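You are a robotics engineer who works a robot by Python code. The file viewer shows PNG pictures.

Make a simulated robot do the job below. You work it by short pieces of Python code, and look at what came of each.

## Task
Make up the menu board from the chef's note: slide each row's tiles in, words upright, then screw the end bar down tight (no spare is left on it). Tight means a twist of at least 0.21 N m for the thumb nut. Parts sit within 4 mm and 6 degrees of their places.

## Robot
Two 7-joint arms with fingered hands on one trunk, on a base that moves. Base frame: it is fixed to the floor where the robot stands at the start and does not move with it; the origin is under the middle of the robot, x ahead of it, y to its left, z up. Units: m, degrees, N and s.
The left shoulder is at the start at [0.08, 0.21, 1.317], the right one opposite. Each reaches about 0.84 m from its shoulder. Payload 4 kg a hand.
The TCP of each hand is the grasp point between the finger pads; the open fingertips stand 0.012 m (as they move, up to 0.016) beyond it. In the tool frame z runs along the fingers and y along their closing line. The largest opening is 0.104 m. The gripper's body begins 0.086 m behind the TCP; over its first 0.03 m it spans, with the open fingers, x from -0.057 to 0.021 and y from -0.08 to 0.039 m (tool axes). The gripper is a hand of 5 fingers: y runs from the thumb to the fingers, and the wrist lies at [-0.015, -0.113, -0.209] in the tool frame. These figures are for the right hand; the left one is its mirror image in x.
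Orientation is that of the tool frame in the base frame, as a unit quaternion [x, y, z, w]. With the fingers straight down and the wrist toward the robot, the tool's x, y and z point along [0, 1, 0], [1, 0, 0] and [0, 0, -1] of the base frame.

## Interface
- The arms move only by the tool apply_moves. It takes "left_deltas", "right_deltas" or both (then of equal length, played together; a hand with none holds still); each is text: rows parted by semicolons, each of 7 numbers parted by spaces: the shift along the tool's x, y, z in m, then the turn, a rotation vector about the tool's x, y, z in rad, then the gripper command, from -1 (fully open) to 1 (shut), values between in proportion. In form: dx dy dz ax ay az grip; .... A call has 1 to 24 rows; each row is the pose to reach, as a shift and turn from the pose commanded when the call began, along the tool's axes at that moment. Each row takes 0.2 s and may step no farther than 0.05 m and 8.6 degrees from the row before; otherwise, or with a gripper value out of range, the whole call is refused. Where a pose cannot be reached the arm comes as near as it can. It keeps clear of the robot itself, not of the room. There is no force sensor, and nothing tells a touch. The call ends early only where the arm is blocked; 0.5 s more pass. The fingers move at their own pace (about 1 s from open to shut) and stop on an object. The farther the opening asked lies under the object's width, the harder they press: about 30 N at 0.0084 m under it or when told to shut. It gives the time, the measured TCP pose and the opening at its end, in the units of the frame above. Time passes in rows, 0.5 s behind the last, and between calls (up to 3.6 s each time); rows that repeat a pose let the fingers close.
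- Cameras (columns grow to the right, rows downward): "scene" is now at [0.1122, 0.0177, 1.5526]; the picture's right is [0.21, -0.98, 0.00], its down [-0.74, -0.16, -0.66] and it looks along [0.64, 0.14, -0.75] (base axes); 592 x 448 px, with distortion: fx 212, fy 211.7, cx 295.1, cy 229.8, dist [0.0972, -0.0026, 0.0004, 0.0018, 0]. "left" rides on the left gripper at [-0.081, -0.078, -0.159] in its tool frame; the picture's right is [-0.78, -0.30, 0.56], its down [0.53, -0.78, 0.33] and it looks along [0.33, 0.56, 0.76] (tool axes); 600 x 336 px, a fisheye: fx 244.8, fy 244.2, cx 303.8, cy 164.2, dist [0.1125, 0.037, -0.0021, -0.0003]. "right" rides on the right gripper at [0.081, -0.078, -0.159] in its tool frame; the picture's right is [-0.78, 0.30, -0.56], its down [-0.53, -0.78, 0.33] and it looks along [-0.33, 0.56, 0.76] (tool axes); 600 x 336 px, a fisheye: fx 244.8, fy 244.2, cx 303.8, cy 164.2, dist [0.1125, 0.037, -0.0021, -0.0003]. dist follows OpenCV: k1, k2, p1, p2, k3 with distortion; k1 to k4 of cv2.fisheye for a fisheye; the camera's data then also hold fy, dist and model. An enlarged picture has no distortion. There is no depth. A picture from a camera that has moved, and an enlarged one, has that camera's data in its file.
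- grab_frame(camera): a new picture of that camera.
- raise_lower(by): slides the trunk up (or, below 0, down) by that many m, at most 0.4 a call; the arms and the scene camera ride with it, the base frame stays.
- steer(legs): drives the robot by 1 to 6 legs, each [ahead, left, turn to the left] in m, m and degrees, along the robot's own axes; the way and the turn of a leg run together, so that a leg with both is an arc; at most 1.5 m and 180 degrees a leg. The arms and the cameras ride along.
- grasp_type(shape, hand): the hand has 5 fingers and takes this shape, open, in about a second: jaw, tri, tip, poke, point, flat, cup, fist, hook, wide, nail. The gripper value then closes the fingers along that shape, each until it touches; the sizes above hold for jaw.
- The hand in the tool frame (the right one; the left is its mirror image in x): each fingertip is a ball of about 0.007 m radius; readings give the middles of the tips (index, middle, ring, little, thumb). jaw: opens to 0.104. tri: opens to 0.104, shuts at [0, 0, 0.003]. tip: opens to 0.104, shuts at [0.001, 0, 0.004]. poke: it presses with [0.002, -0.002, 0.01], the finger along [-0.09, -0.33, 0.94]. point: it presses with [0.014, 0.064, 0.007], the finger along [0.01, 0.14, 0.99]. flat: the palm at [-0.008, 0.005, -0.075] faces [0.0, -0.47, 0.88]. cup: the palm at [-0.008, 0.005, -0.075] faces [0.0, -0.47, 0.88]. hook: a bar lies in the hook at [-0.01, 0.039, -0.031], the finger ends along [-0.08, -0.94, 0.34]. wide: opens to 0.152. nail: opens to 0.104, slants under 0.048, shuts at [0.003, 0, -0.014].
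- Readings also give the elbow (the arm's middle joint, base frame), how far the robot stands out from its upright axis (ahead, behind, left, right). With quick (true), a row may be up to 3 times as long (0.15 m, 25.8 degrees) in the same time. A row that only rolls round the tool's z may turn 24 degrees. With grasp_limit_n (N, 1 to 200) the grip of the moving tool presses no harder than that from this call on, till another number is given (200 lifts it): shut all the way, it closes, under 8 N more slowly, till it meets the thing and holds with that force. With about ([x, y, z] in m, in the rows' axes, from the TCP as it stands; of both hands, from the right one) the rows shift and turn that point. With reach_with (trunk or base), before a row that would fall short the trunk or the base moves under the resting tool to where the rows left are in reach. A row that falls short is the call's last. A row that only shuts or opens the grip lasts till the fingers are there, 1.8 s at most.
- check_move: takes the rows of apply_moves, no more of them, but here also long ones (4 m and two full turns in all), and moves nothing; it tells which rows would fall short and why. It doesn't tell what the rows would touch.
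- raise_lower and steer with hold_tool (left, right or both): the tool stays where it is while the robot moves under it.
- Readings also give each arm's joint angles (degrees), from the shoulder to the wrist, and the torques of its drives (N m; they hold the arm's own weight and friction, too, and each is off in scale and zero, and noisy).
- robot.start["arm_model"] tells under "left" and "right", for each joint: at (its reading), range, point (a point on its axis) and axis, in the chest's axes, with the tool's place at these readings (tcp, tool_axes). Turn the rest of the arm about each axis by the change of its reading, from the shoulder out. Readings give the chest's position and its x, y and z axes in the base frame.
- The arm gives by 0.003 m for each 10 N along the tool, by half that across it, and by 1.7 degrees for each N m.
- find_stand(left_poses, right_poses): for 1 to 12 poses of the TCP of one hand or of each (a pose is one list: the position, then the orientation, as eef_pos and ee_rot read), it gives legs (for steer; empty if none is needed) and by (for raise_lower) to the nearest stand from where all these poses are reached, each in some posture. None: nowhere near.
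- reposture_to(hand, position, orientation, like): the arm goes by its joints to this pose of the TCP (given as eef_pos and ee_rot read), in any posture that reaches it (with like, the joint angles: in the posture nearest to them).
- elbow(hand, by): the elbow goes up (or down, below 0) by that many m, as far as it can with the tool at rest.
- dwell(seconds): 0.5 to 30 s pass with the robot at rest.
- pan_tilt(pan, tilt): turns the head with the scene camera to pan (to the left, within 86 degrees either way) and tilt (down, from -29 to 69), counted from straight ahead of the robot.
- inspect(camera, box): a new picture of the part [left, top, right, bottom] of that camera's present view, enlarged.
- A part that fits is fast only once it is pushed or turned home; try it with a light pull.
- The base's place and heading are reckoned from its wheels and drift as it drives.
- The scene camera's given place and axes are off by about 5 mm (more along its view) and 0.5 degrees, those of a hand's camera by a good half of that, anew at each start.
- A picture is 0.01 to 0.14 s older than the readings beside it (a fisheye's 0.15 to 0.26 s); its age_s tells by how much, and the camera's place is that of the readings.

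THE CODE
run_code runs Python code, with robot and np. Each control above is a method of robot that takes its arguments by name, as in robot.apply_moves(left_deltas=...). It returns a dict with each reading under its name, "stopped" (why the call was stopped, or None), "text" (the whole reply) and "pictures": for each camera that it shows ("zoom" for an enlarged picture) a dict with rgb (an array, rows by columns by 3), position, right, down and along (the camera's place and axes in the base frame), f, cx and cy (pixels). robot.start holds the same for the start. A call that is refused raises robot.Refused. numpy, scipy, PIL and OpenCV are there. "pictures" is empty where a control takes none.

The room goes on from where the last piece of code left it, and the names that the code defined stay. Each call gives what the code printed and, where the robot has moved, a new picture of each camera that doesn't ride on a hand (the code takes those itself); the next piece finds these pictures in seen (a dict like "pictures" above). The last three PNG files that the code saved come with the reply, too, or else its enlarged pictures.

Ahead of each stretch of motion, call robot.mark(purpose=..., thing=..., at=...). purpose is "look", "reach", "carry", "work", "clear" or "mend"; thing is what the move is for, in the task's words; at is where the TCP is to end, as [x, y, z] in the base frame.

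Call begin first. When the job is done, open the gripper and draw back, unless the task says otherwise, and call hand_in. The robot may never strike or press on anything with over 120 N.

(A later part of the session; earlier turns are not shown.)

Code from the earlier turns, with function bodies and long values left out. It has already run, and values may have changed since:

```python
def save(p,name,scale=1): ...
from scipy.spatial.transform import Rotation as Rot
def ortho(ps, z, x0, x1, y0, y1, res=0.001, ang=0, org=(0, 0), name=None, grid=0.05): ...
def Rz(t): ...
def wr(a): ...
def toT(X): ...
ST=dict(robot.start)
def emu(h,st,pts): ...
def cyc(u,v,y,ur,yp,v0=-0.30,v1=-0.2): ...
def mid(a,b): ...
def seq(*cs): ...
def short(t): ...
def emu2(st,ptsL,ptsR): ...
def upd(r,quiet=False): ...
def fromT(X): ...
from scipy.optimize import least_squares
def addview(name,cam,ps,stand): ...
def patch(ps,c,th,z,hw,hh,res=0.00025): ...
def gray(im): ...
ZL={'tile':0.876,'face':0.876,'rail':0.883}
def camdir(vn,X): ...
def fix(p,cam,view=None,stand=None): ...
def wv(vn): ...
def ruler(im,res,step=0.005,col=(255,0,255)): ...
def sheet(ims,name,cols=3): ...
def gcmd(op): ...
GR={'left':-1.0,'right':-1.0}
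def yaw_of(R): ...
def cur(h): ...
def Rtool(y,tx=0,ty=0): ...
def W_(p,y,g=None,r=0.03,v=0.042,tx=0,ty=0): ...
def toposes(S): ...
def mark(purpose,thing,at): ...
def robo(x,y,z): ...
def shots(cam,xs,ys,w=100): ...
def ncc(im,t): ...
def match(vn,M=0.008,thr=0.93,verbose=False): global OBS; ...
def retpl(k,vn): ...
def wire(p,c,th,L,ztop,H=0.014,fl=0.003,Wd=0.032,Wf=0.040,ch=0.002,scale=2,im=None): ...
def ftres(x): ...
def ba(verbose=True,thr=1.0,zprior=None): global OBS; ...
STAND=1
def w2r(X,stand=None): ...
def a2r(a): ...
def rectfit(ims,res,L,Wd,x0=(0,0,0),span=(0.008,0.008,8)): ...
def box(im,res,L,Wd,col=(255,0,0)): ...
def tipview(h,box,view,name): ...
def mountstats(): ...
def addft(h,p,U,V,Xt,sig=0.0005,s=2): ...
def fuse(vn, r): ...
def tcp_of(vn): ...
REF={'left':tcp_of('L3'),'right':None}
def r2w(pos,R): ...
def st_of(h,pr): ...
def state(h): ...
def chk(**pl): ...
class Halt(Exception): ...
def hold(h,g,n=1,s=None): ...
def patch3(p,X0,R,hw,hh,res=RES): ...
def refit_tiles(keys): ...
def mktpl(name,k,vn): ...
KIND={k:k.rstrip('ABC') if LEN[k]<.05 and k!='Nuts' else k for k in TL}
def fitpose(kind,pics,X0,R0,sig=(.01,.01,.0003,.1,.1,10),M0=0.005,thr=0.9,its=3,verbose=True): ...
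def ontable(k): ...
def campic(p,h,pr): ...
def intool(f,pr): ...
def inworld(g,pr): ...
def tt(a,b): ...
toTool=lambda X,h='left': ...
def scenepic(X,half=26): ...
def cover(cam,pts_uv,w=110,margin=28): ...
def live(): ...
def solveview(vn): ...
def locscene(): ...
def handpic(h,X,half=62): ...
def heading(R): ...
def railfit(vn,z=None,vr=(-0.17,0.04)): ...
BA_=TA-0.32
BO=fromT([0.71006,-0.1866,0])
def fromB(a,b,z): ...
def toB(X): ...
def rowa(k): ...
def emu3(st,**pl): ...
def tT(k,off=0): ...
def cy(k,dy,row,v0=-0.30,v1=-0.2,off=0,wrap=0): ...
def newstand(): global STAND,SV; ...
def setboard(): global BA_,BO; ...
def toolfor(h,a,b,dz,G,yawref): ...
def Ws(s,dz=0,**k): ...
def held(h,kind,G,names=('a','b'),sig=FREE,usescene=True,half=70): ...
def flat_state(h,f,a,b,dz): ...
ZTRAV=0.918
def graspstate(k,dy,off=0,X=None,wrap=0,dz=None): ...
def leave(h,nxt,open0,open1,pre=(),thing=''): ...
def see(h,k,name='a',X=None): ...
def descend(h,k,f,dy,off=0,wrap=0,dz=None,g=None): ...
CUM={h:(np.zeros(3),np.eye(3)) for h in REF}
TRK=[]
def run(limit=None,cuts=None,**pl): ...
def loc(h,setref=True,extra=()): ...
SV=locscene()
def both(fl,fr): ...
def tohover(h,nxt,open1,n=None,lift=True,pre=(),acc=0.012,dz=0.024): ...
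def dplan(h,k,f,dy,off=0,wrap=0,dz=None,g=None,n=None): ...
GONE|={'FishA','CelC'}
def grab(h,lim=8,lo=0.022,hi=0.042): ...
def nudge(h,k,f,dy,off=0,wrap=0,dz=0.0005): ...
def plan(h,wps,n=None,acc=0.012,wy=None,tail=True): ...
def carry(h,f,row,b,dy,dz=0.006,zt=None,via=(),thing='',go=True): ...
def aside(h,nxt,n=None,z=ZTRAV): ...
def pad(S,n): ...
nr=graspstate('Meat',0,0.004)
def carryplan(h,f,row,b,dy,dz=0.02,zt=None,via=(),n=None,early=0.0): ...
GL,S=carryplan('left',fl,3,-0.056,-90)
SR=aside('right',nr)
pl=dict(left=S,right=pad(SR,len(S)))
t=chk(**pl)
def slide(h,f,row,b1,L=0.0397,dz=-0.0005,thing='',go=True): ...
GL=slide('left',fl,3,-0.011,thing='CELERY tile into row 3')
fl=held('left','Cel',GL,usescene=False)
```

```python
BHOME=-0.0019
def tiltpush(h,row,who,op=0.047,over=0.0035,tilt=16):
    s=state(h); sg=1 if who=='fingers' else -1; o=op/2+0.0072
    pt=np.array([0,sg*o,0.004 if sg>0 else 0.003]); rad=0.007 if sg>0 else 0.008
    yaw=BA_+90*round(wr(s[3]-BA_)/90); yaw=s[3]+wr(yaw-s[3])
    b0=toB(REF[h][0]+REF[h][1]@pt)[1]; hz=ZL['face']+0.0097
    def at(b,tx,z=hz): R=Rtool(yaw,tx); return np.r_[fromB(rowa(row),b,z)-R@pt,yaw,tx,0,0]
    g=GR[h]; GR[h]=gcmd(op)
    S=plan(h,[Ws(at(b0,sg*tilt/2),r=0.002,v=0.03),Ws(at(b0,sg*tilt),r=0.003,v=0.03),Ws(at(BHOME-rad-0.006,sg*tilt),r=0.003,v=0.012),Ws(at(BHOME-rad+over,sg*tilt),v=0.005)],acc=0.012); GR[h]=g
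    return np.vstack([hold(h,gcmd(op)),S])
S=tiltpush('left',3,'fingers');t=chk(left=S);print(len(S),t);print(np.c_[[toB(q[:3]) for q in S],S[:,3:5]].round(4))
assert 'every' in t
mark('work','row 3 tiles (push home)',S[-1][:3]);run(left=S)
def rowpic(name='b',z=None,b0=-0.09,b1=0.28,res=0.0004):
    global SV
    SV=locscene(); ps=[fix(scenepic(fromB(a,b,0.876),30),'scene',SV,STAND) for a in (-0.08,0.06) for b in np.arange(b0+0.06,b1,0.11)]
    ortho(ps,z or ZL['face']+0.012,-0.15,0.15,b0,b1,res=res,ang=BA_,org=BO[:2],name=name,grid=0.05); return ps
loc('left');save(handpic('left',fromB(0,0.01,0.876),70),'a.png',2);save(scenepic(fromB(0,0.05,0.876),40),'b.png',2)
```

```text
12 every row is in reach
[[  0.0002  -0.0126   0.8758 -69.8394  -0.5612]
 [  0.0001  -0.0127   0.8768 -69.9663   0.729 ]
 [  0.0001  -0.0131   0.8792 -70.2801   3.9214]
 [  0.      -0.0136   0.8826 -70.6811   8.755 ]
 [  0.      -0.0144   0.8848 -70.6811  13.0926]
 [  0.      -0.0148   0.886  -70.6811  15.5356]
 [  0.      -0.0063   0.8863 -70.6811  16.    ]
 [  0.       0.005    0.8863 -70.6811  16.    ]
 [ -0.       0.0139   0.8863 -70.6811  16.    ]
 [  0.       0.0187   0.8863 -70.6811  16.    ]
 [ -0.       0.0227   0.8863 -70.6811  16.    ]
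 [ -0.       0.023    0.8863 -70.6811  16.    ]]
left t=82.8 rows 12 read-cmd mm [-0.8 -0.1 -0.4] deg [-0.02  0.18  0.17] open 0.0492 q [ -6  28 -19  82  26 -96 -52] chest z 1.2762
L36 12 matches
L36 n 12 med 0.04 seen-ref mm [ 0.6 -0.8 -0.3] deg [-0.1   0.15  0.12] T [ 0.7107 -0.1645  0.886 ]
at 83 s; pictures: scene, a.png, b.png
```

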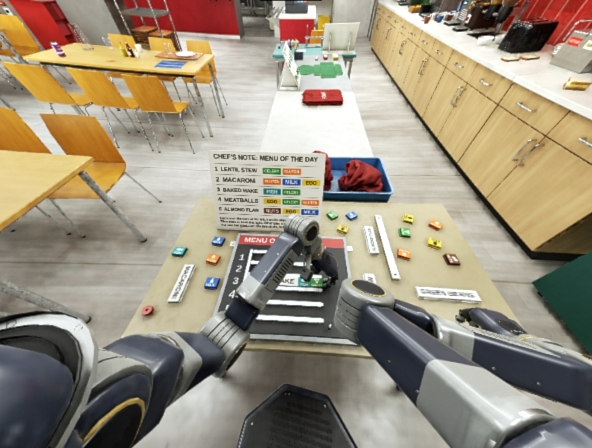

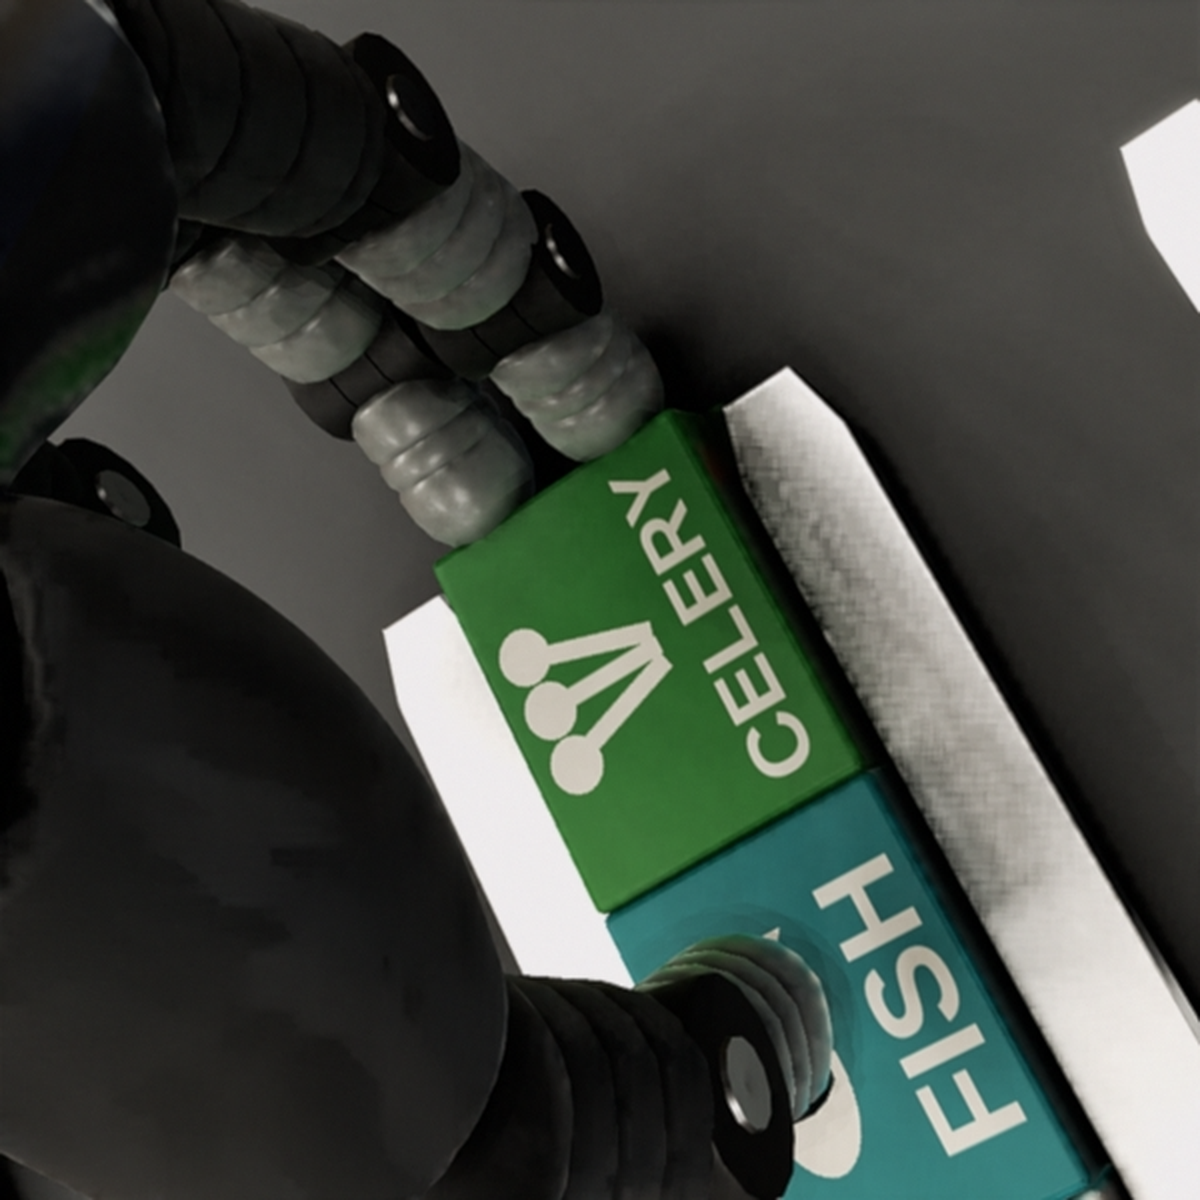

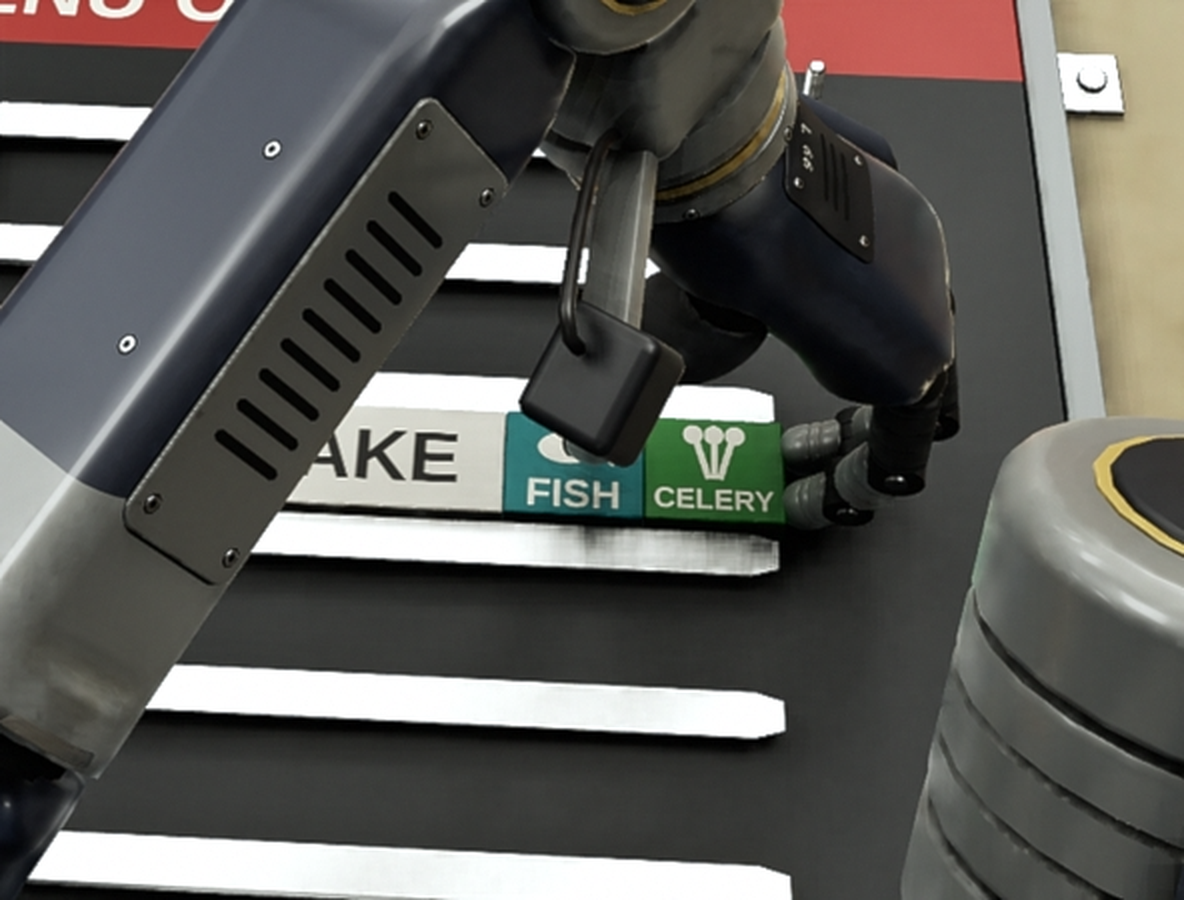

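```python
def pre_back(h,d=0.008):
    s=state(h); s[:3]+=Rz(np.radians(BA_))@np.array([0,-d,0.006]); return [Ws(s,r=0.005,v=0.02)]
nl=graspstate('Mac',0,0.006)
S=tohover('left',nl,0.046,pre=pre_back('left'));print(len(S),chk(left=S))
def seqchk(h,states): return chk(**{h:np.array(states)})
def stB(a,b,z,y,tx=0): return np.r_[fromB(a,b,z),BA_+y,tx,0,0]
up=lambda s,d=0.05:s+np.r_[0,0,d,0,0,0,0]
print(seqchk('left',[up(nl),nl,up(nl),stB(rowa(2),-0.09,0.92,0),stB(rowa(2),-0.09,0.877,0),stB(rowa(2),-0.02,0.877,0),stB(rowa(2),-0.02,0.92,0)]))
mark('reach','MACARONI tile',nl[:3]);run(left=S)
fl=see('left','Mac')
```

```text
19 every row is in reach
every row is in reach
left t=87.6 rows 19 read-cmd mm [-0.6  2.8  1.8] deg [-0.28  0.13 -0.09] open 0.0467 q [  78   46  -51   62   69 -108 -108] chest z 1.2769
L37 16 matches
L37 n 16 med 0.09 seen-ref mm [-1.9  4.1  0.1] deg [-0.19  0.12 -0.16] T [0.6985 0.2786 0.888 ]
Mac wins [87] med err mm 0.06 shift mm [-0.18 -0.06 -0.19] turn [ 0.   -0.04 -0.02]
  in tool [ 6.4  4.4 25.9]
at 88 s; pictures: scene, a.png
```

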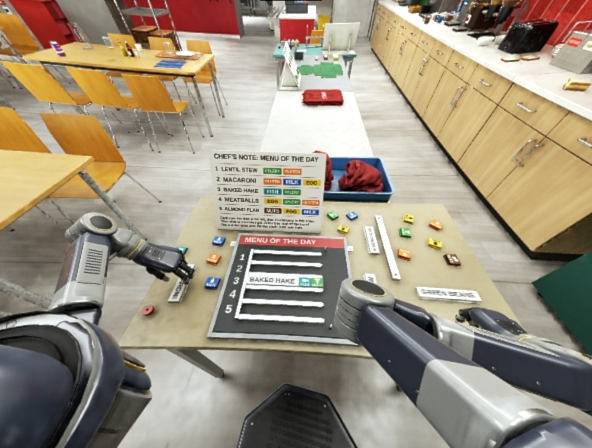

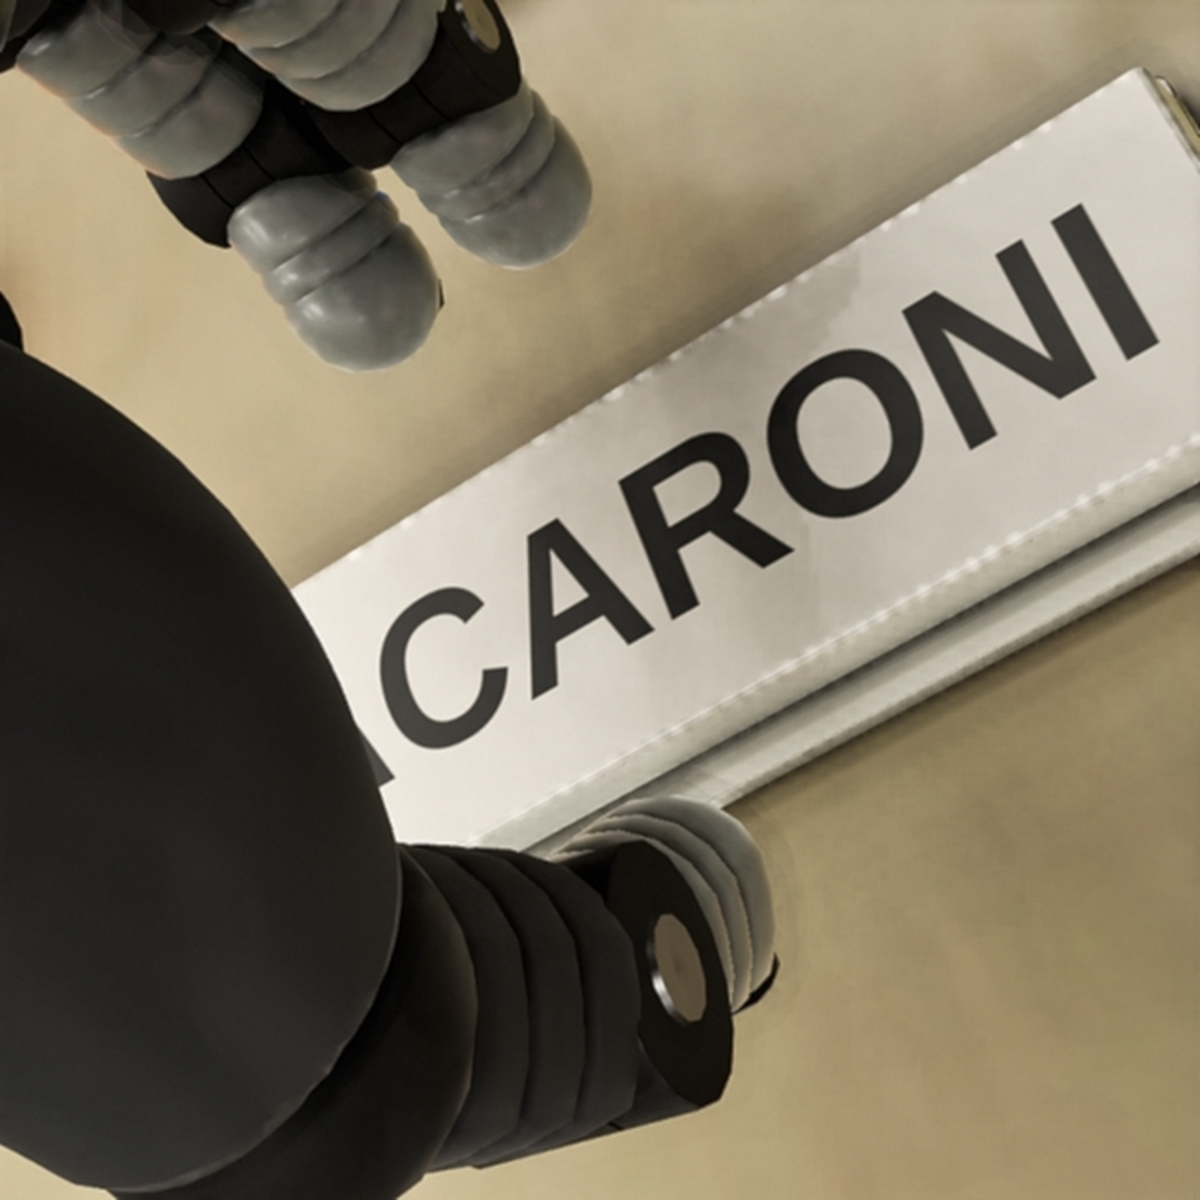

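```python
DZG=0.0010
def pick(h,k,f,dy,off=0,wrap=0,thing=''):
    S=dplan(h,k,f,dy,off,wrap); t=chk(**{h:S}); assert 'every' in t,t
    GONE.add(k); mark('reach',thing,S[-1][:3]); run(**{h:S})
    f=see(h,k,None,f); g=intool(f,REF[h])[0]
    if not(-0.0012<g[2]<0.0017): print('height off'); return f,False
    along=dy%180!=0
    grab(h,8,*((0.031,0.040) if along else (0.023,0.032)))
    return held(h,KIND[k],intool(f,REF[h]),usescene=False),True
print(ST['right_elbow'],toT(ST['right_elbow']))
fl,ok=pick('left','Mac',fl,0,0.007,thing='MACARONI tile')
```

```text
[0.5782, -0.0346, 1.1138] [ 0.5331 -0.2266  1.1138]
left t=88.9 rows 5 read-cmd mm [-0.   1.7  0.6] deg [-0.26  0.15 -0.21] open 0.0467 q [  78   45  -54   60   69 -105 -110] chest z 1.2772
L38 11 matches
L38 n 11 med 0.05 seen-ref mm [ 0.5 -0.6  1. ] deg [-0.15  0.13 -0.18] T [0.6981 0.2735 0.8641]
Mac wins [68] med err mm 0.07 shift mm [ 0.08 -0.02 -0.13] turn [-0.   -0.04 -0.02]
  in tool [ 6.7 -0.7  2.2]
height off
at 89 s; pictures: scene, 704_zoom.png, 705_zoom.png, 707_zoom.png
```

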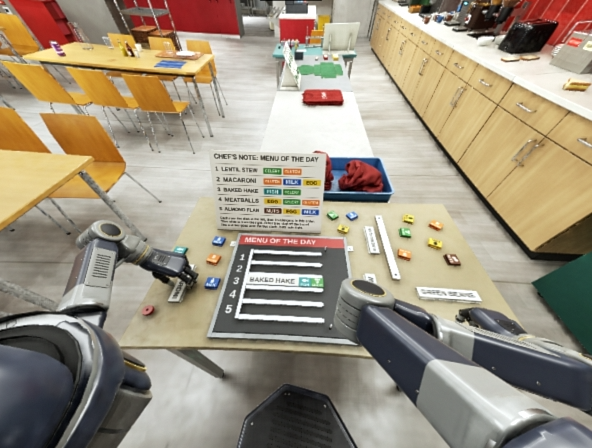

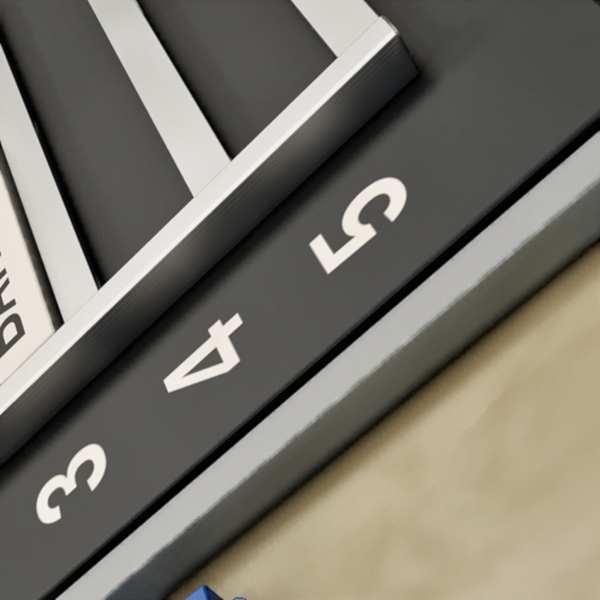

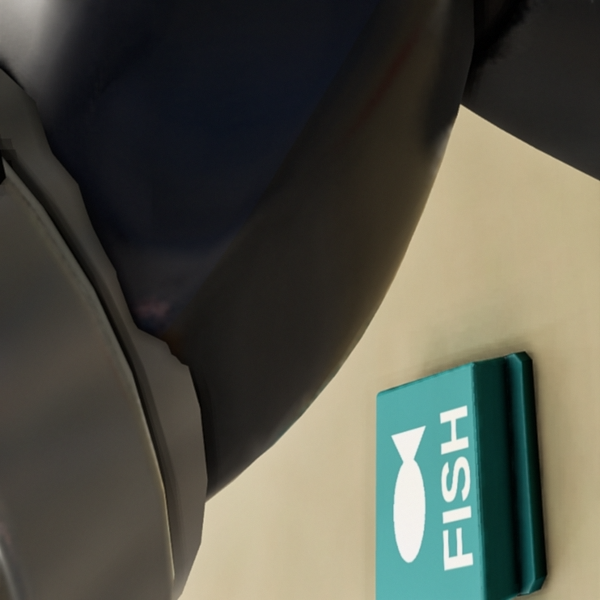

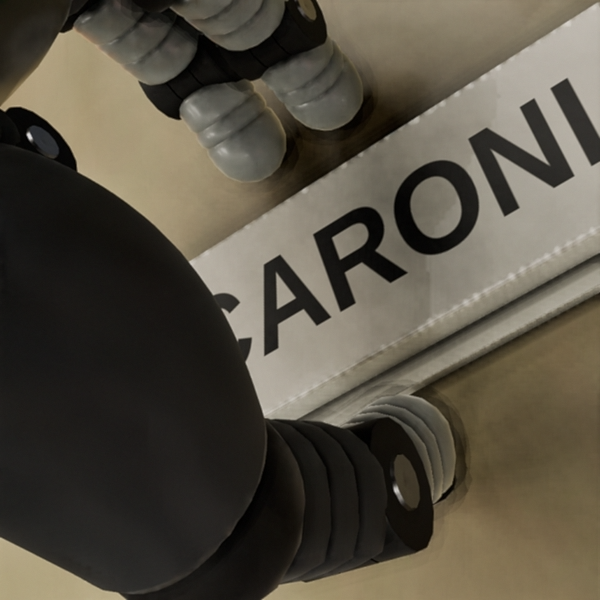

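```python
DZG=0.0003
def closeon(h,k,f,dy,off=0,wrap=0):
    g=intool(f,REF[h])[0]; s=graspstate(k,dy,off,f,wrap,DZG); s[2]+=f[0][2]-ZL['tile']; s[3:]=state(h)[3:]; d=s[:3]-REF[h][0]
    rows=[]
    if d[2]<-0.0009 or np.linalg.norm(d[:2])>0.0016: rows=[s]; 
    else: s=state(h)
    run(limit=8,**{h:np.vstack(rows+[hold(h,1.0,s=s)])}); print(ST[h+'_fingertips'][0],ST[h+'_fingertips'][4])
    lo,hi=(0.031,0.040) if dy%180!=0 else (0.023,0.032)
    assert lo<ST[h+'_opening']<hi,'opening'
    return held(h,KIND[k],intool(f,REF[h]),usescene=False)
def pick(h,k,f,dy,off=0,wrap=0,thing=''):
    S=dplan(h,k,f,dy,off,wrap); t=chk(**{h:S}); assert 'every' in t,t
    GONE.add(k); mark('reach',thing,S[-1][:3]); run(**{h:S})
    f=see(h,k,None,f); return closeon(h,k,f,dy,off,wrap)
fl=closeon('left','Mac',fl,0,0.007)
GL,S=carryplan('left',fl,2,-0.065-0.014,0,dz=0.012,zt=0.922);t=chk(left=S);print(len(S),t)
```

```text
left t=90.6 rows 2 read-cmd mm [-0.3  1.8  1. ] deg [-0.11 -0.11  0.06] open 0.0309 q [  78   45  -54   60   69 -105 -110] chest z 1.2772
[-0.0082, 0.0203, 0.0038] [-0.0002, -0.0231, 0.0033]
L39 12 matches
L39 n 12 med 0.05 seen-ref mm [-0.  -0.1  0.4] deg [-0.   -0.06  0.09] T [0.6977 0.2741 0.8626]
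Mac wins [68] med err mm 0.06 shift mm [-0.86  0.16 -0.18] turn [-0.01  0.59  0.02]
  board mm [ -7.7 461.5 -14.1] rot [  0.42   0.3  -89.86] in tool [ 7.2 -0.9  0.5]
20 every row is in reach
at 91 s; pictures: scene, a.png
```

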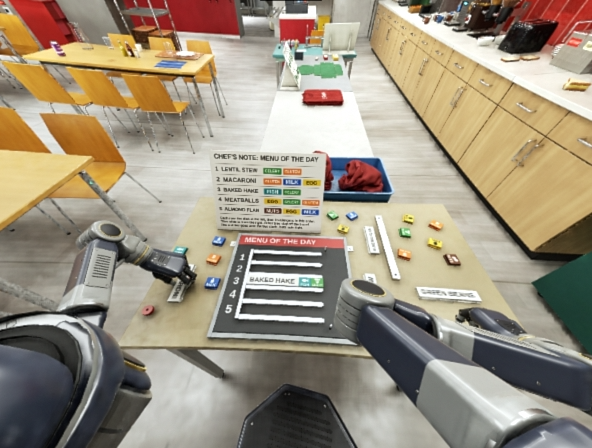

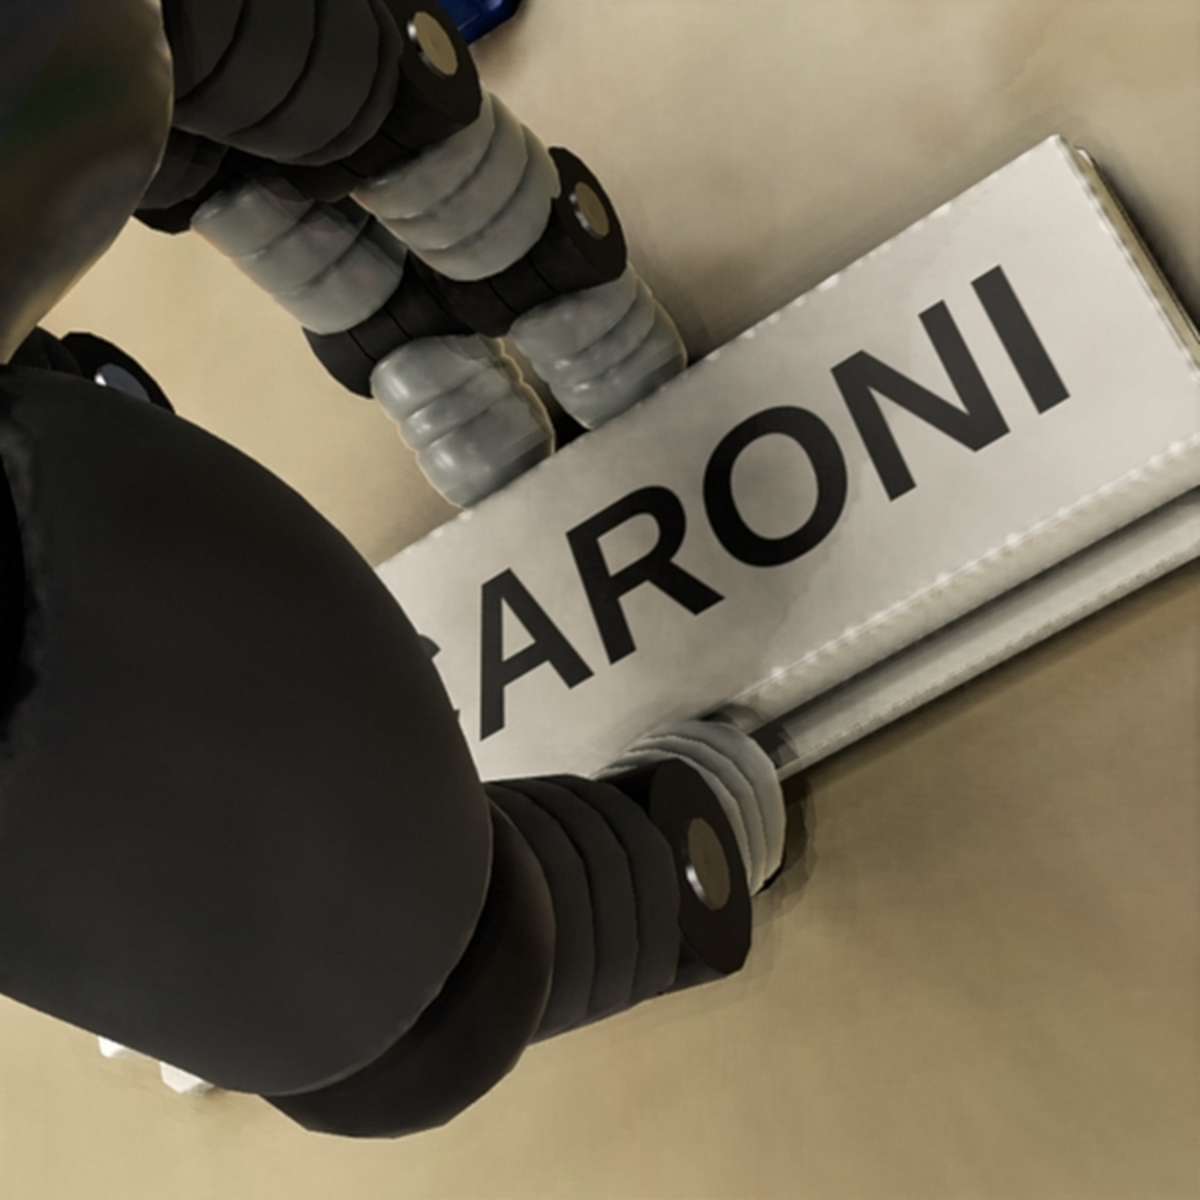

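```python
mark('carry','MACARONI tile',S[-1][:3]);run(left=S)
fl=held('left','Mac',GL,usescene=False);print(toT(ST['right_elbow']),toT(ST['left_elbow']))
```

```text
left t=96.5 rows 20 read-cmd mm [3.1 2.2 0.1] deg [ 0.3  -0.39 -0.13] open 0.029 q [ -6  47 -68  72   6 -84  78] chest z 1.2771
L40 7 matches
L40 n 7 med 0.04 seen-ref mm [ 4.1 -0.6  0.4] deg [ 0.33 -0.36 -0.15] T [ 0.7605 -0.2749  0.8896]
Mac wins [69] med err mm 0.06 shift mm [ 0.19  0.27 -0.4 ] turn [-1.69  0.45 -0.35]
  board mm [ 49.9 -80.6  12. ] rot [-1.85  0.08 -0.03] in tool [ 7.4 -0.7  1.4]
[ 0.5341 -0.2264  1.1156] [0.5863 0.039  1.0695]
at 97 s; pictures: scene, a.png
```

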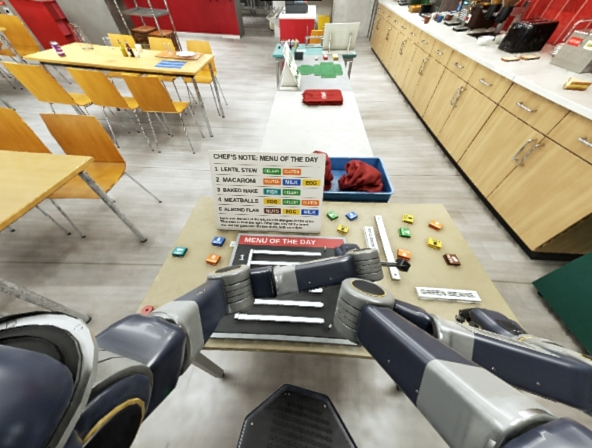

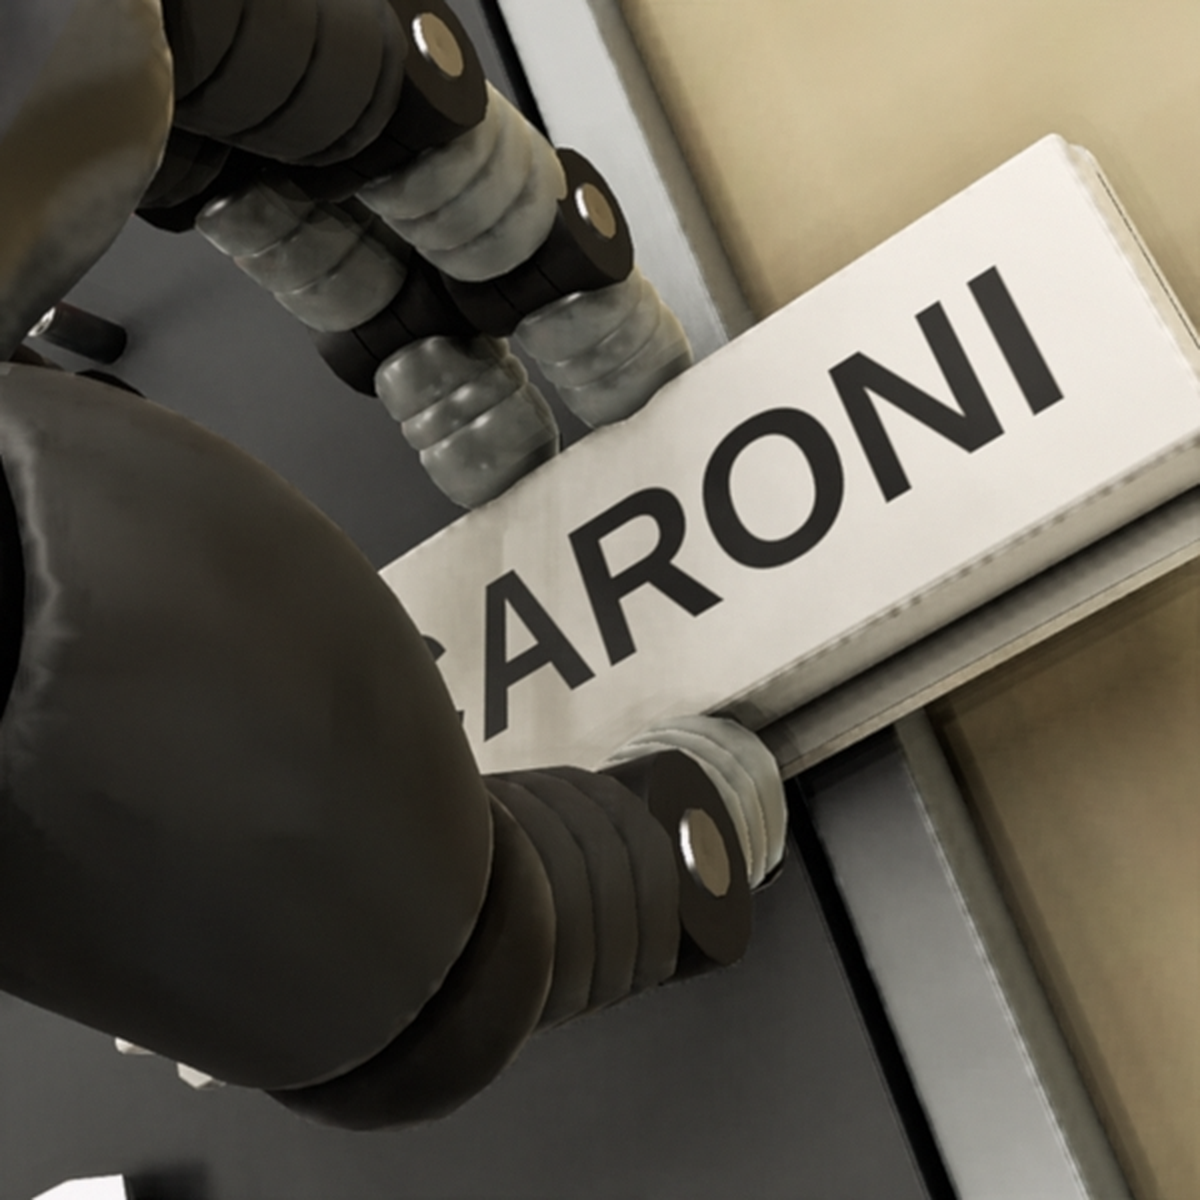

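```python
GL=slide('left',fl,2,-0.015,L=0.1294,thing='MACARONI tile into row 2')
fl=held('left','Mac',GL,usescene=False)
```

```text
9 every row is in reach
left t=98.7 rows 9 read-cmd mm [-0.  -2.5  1.6] deg [-0.06 -0.2  -0.42] open 0.0274 q [ 10  40 -74  84   2 -83  74] chest z 1.2776
L41 5 matches
L41 n 5 med 0.09 seen-ref mm [ 1.3 -2.8  0.2] deg [-0.07 -0.39 -0.47] T [ 0.7572 -0.2123  0.8772]
Mac wins [5] med err mm 0.07 shift mm [-6.02 -5.32 10.11] turn [-14.36   6.03  -0.63]
  board mm [ 40.3 -23.    9.7] rot [-16.67   5.72  -0.88] in tool [ 2.4 -6.6 -9. ]
at 99 s; pictures: scene, a.png
```

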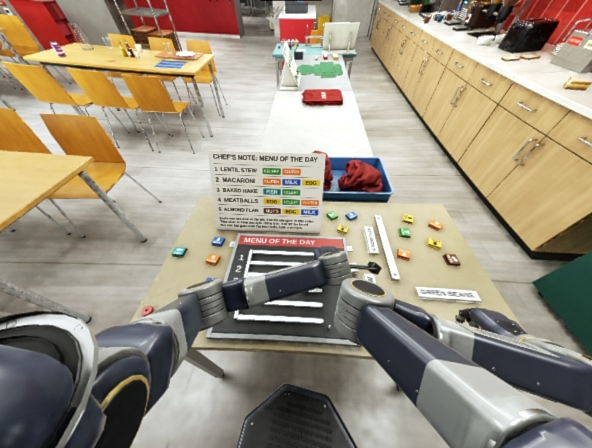

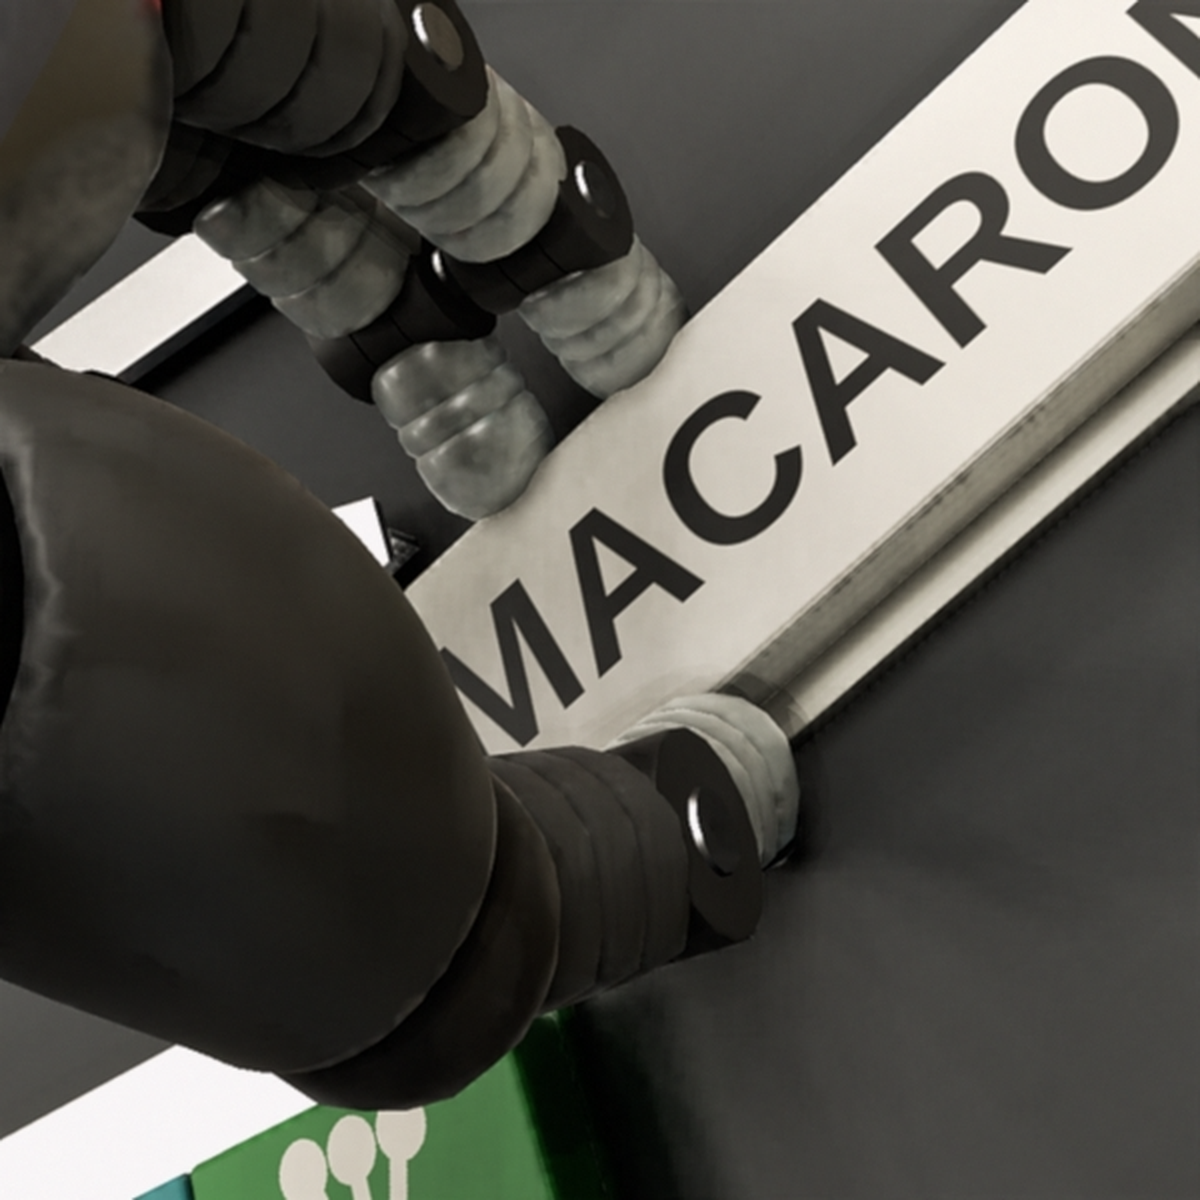

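```python
ph=handpic('left',fromB(rowa(2),-0.05,0.876),70)
best=None
for db in (-0.066,-0.06):
    for th in (6,11):
        for da in (0.003,0.008):
            f=fitpose('Mac',[ph],fromB(rowa(2)+da,db,ZL['face']+0.012),Rz(np.radians(BA_+th)),sig=(.01,.01,.002,2,2,10),M0=0.005,thr=0.85,verbose=True)
            if f: print((toB(f[0])*1e3).round(1),np.degrees(Rot.from_matrix(Rz(np.radians(-BA_))@f[1]).as_rotvec()).round(2))
save(robot.grab_frame(camera='left')['pictures']['left'],'a.png',2)
save(handpic('left',fromB(rowa(2)-0.02,0.0,0.876),50),'b.png',2)
save(scenepic(fromB(rowa(2),-0.02,0.876),30),'c.png',2)
print(ST['left_fingertips'])
```

```text
Mac wins [5] med err mm 0.24 shift mm [ 3.6   8.6  -3.93] turn [-14.09   7.37  -9.61]
[ 51.7 -57.1 872.3] [-14.44   6.62  -3.65]
Mac wins [8] med err mm 0.24 shift mm [ 1.61 -4.83  1.37] turn [-1.02  0.19  6.35]
[ 56.1 -70.6 877.6] [-1.03  0.14 12.35]
fit failed [0]
Mac wins [10] med err mm 0.20 shift mm [ 3.46 -3.51 -2.46] turn [-0.38 -2.31  1.83]
[ 58.1 -68.8 873.8] [-0.16 -2.34 12.83]
Mac wins [104] med err mm 0.06 shift mm [ 6.12 -0.23 -1.02] turn [ 0.11 -0.52  6.99]
[ 55.1 -59.6 875.2] [ 0.13 -0.52 12.99]
Mac wins [104] med err mm 0.06 shift mm [ 1.13  0.29 -1.01] turn [ 0.13 -0.58  6.98]
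[ 55.1 -59.6 875.3] [ 0.16 -0.58 12.98]
Mac wins [104] med err mm 0.06 shift mm [ 6.07 -0.77 -1.02] turn [ 0.13 -0.6   2.  ]
[ 55.1 -59.6 875.2] [ 0.19 -0.58 13.  ]
Mac wins [104] med err mm 0.05 shift mm [ 1.16  0.19 -1.02] turn [ 0.16 -0.58  2.03]
[ 55.1 -59.6 875.2] [ 0.22 -0.56 13.03]
[[-0.0106, 0.0245, 0.0045], [0.009, 0.0205, 0.0029], [0.0251, -0.0048, -0.0647], [0.0368, -0.0044, -0.0708], [-0.0019, -0.0211, 0.0024]]
at 99 s; pictures: a.png, b.png, c.png
```

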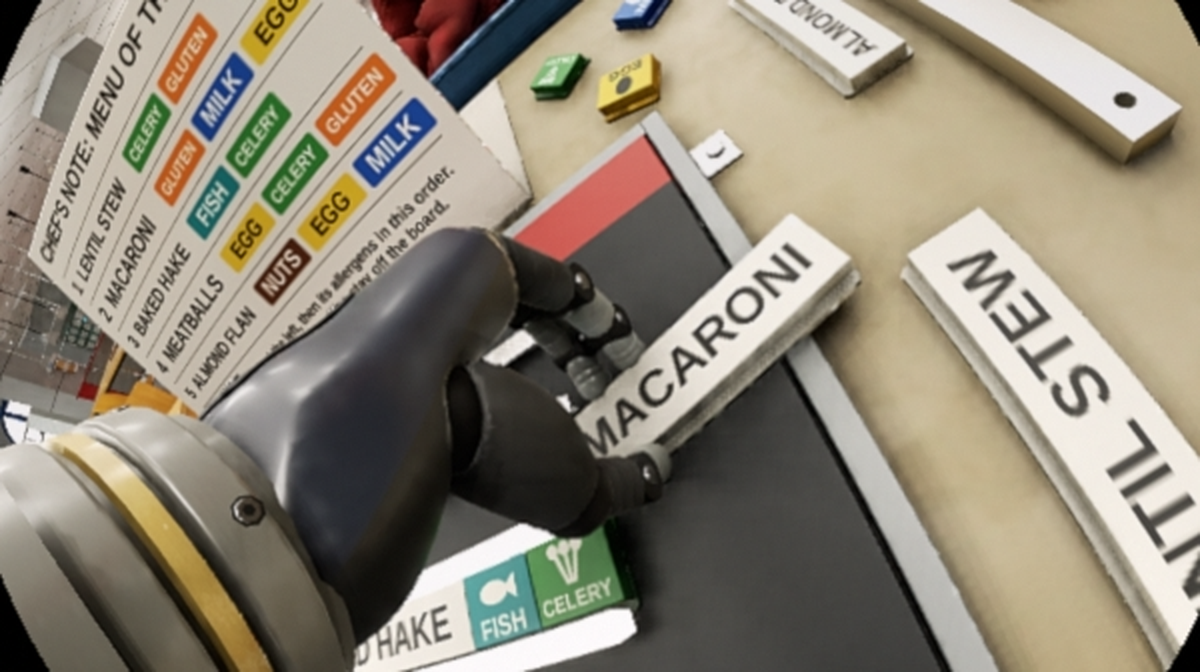

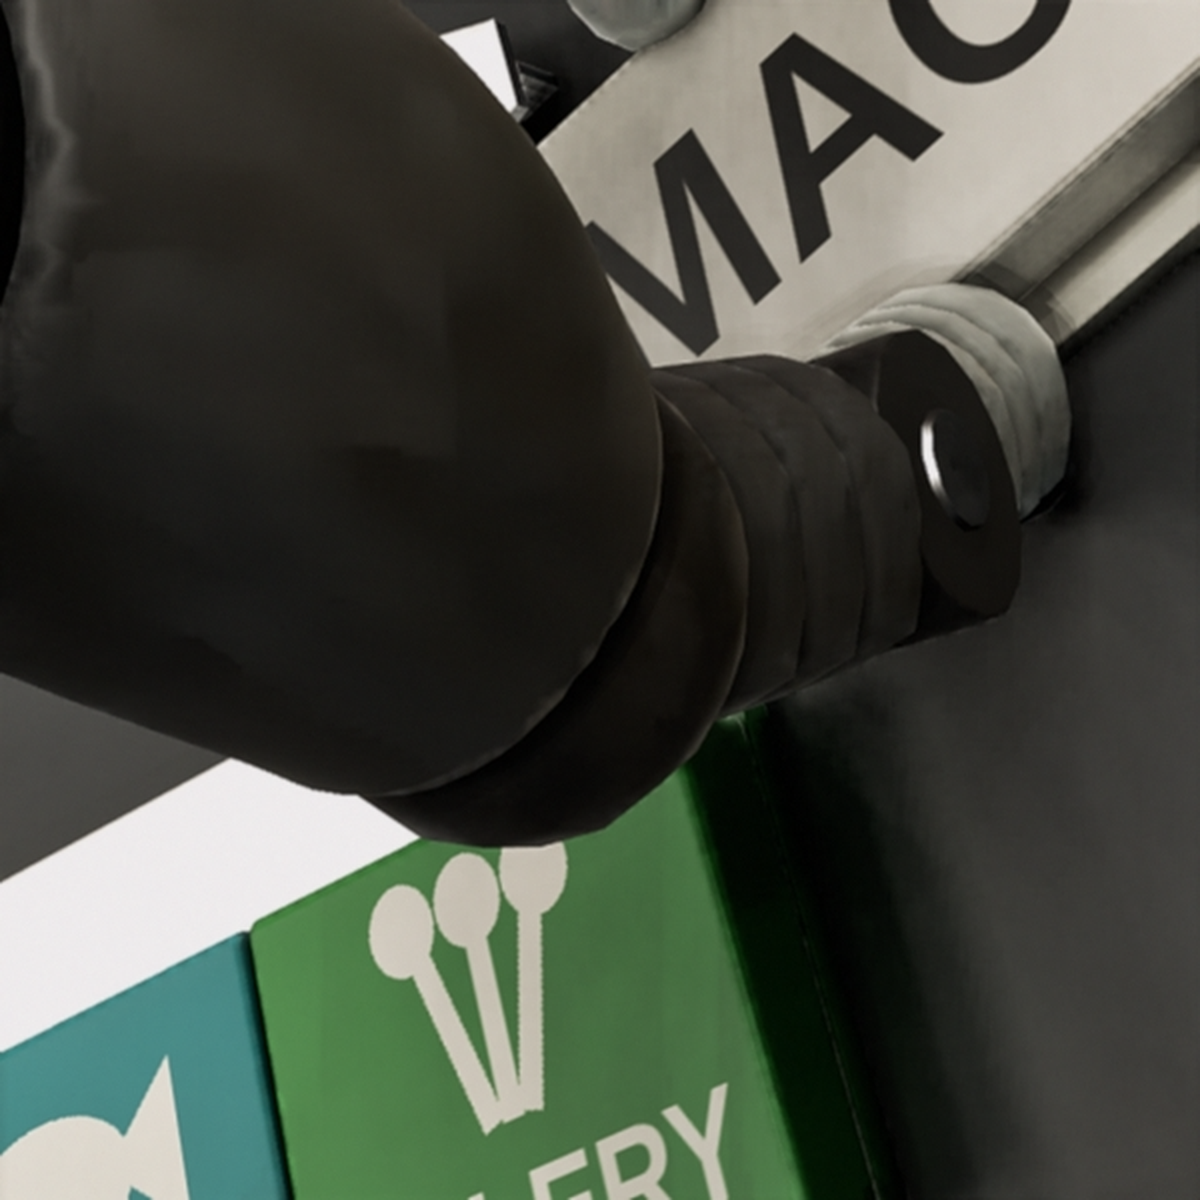

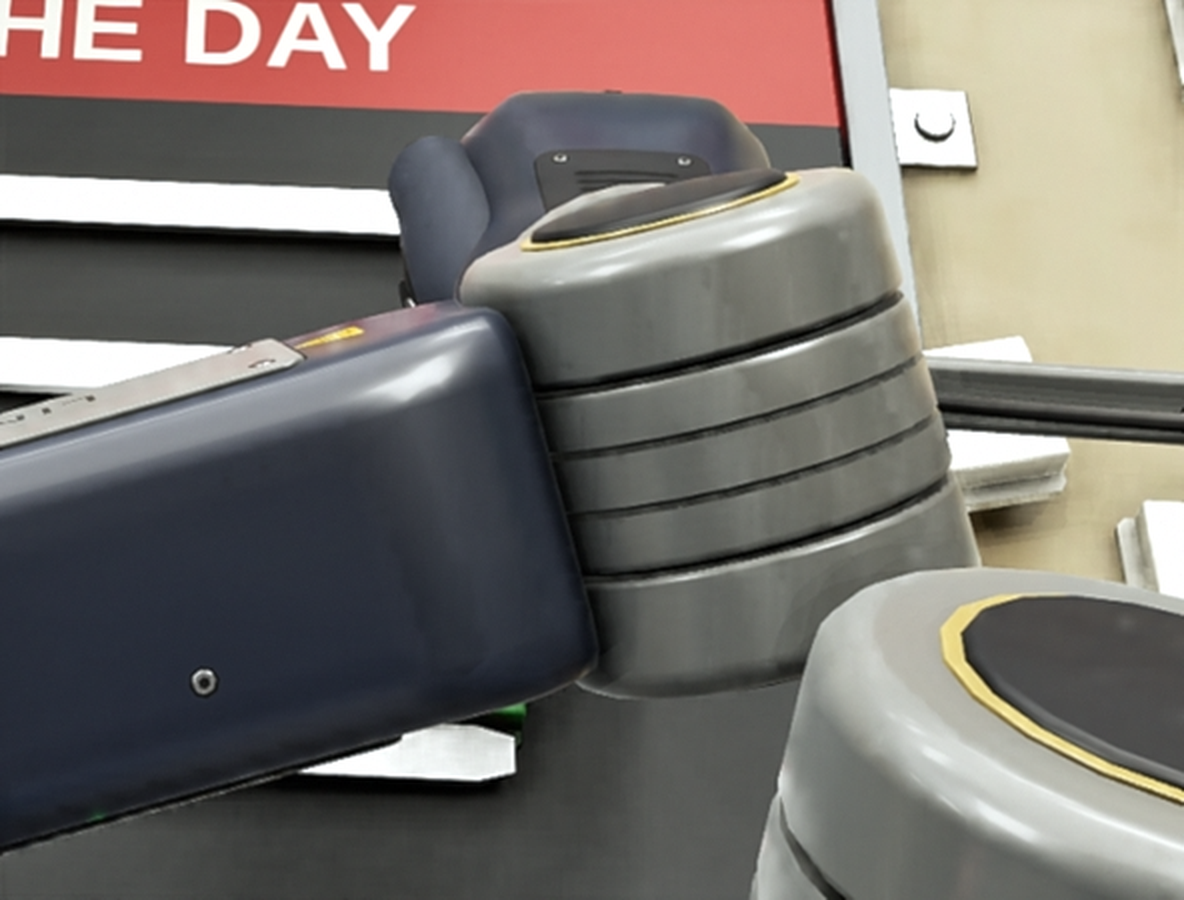

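```python
fm=f
def trackfit(h,stand,show=True,last=None):
    T_=[t for t in TRK if t[0]==h and t[1]==stand][-(last or 99):]
    x0=np.r_[np.zeros(6)]; t0=T_[0]; R00=t0[3][1]@t0[2][1].T; p00=t0[3][0]-R00@t0[2][0]
    def res(x):
        R=Rot.from_rotvec(x[3:]).as_matrix()@R00; o=[]
        for t in T_: o.append(np.r_[(t[3][0]-(p00+x[:3]+R@t[2][0]))*1e3,np.degrees(Rot.from_matrix(t[3][1]@(R@t[2][1]).T).as_rotvec())])
        return np.array(o)
    x=least_squares(lambda x:(res(x)*[1,1,1,4,4,4]).ravel(),x0,x_scale=[.001]*3+[.002]*3,loss='soft_l1').x; r=res(x)
    if show:
        for t,e in zip(T_,r): print(t[4],'at',(toB(t[3][0])*1e3).round(0),'err B mm',(Rz(np.radians(-BA_))@e[:3]).round(1),'deg',(Rz(np.radians(-BA_))@e[3:]).round(2))
    R=Rot.from_rotvec(x[3:]).as_matrix()@R00; return inworld(CUM[h],(p00+x[:3],R))
trackfit('left',2);print();trackfit('right',2);
```

```text
L21 at [114. 514. 862.] err B mm [0.3 1.  0.2] deg [ 0.   -0.25 -0.28]
L22 at [   3. -131.  884.] err B mm [ 0.1 -0.1  0.3] deg [ 0.14 -0.14 -0.09]
L25 at [-131.  396.  887.] err B mm [-0.5  0.7  0.6] deg [ 0.11 -0.08 -0.25]
L27 at [-130.  395.  863.] err B mm [-0.9  0.8 -0.4] deg [0.1  0.18 0.15]
L33 at [-130.  396.  863.] err B mm [-0.6  1.3 -0.6] deg [0.08 0.1  0.11]
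L34 at [  0. -60. 898.] err B mm [ 0.4 -1.8  0.2] deg [-0.16  0.07  0.01]
L35 at [  0. -13. 876.] err B mm [-0.1 -1.9  0.2] deg [-0.24  0.07  0.15]
L36 at [  0.  22. 886.] err B mm [ 0.1 -2.7 -0.2] deg [-0.09 -0.04  0.02]
L37 at [-14. 465. 888.] err B mm [-0.4  1.8 -0.8] deg [ 0.04  0.11 -0.17]
L38 at [-15. 460. 864.] err B mm [-0.2  1.   0.2] deg [ 0.17  0.29 -0.31]
L39 at [-15. 461. 863.] err B mm [-0.2  0.9  0.6] deg [ 0.11  0.2  -0.31]
L40 at [ 51. -88. 890.] err B mm [ 0.5 -1.3 -0.3] deg [-0.04 -0.16  0.02]
L41 at [ 47. -25. 877.] err B mm [ 0.8 -4.4 -0.1] deg [-0.51 -0.55 -0.06]

R24 at [  76. -356.  887.] err B mm [ 0.8  0.1 -0.8] deg [ 0.21 -0.06 -0.11]
R26 at [  76. -355.  865.] err B mm [0.3 0.7 0.7] deg [ 0.29 -0.03 -0.11]
R30 at [  76. -355.  863.] err B mm [-0.1  0.9  0.5] deg [-0.11 -0.07 -0.07]
R31 at [  -1. -133.  883.] err B mm [-0.3 -1.3 -0.5] deg [-0.07  0.01 -0.23]
R32 at [ -2.  20. 877.] err B mm [-0.8 -0.9  0.1] deg [-0.18  0.15  0.02]
at 99 s; pictures: none, as the robot has not moved
```

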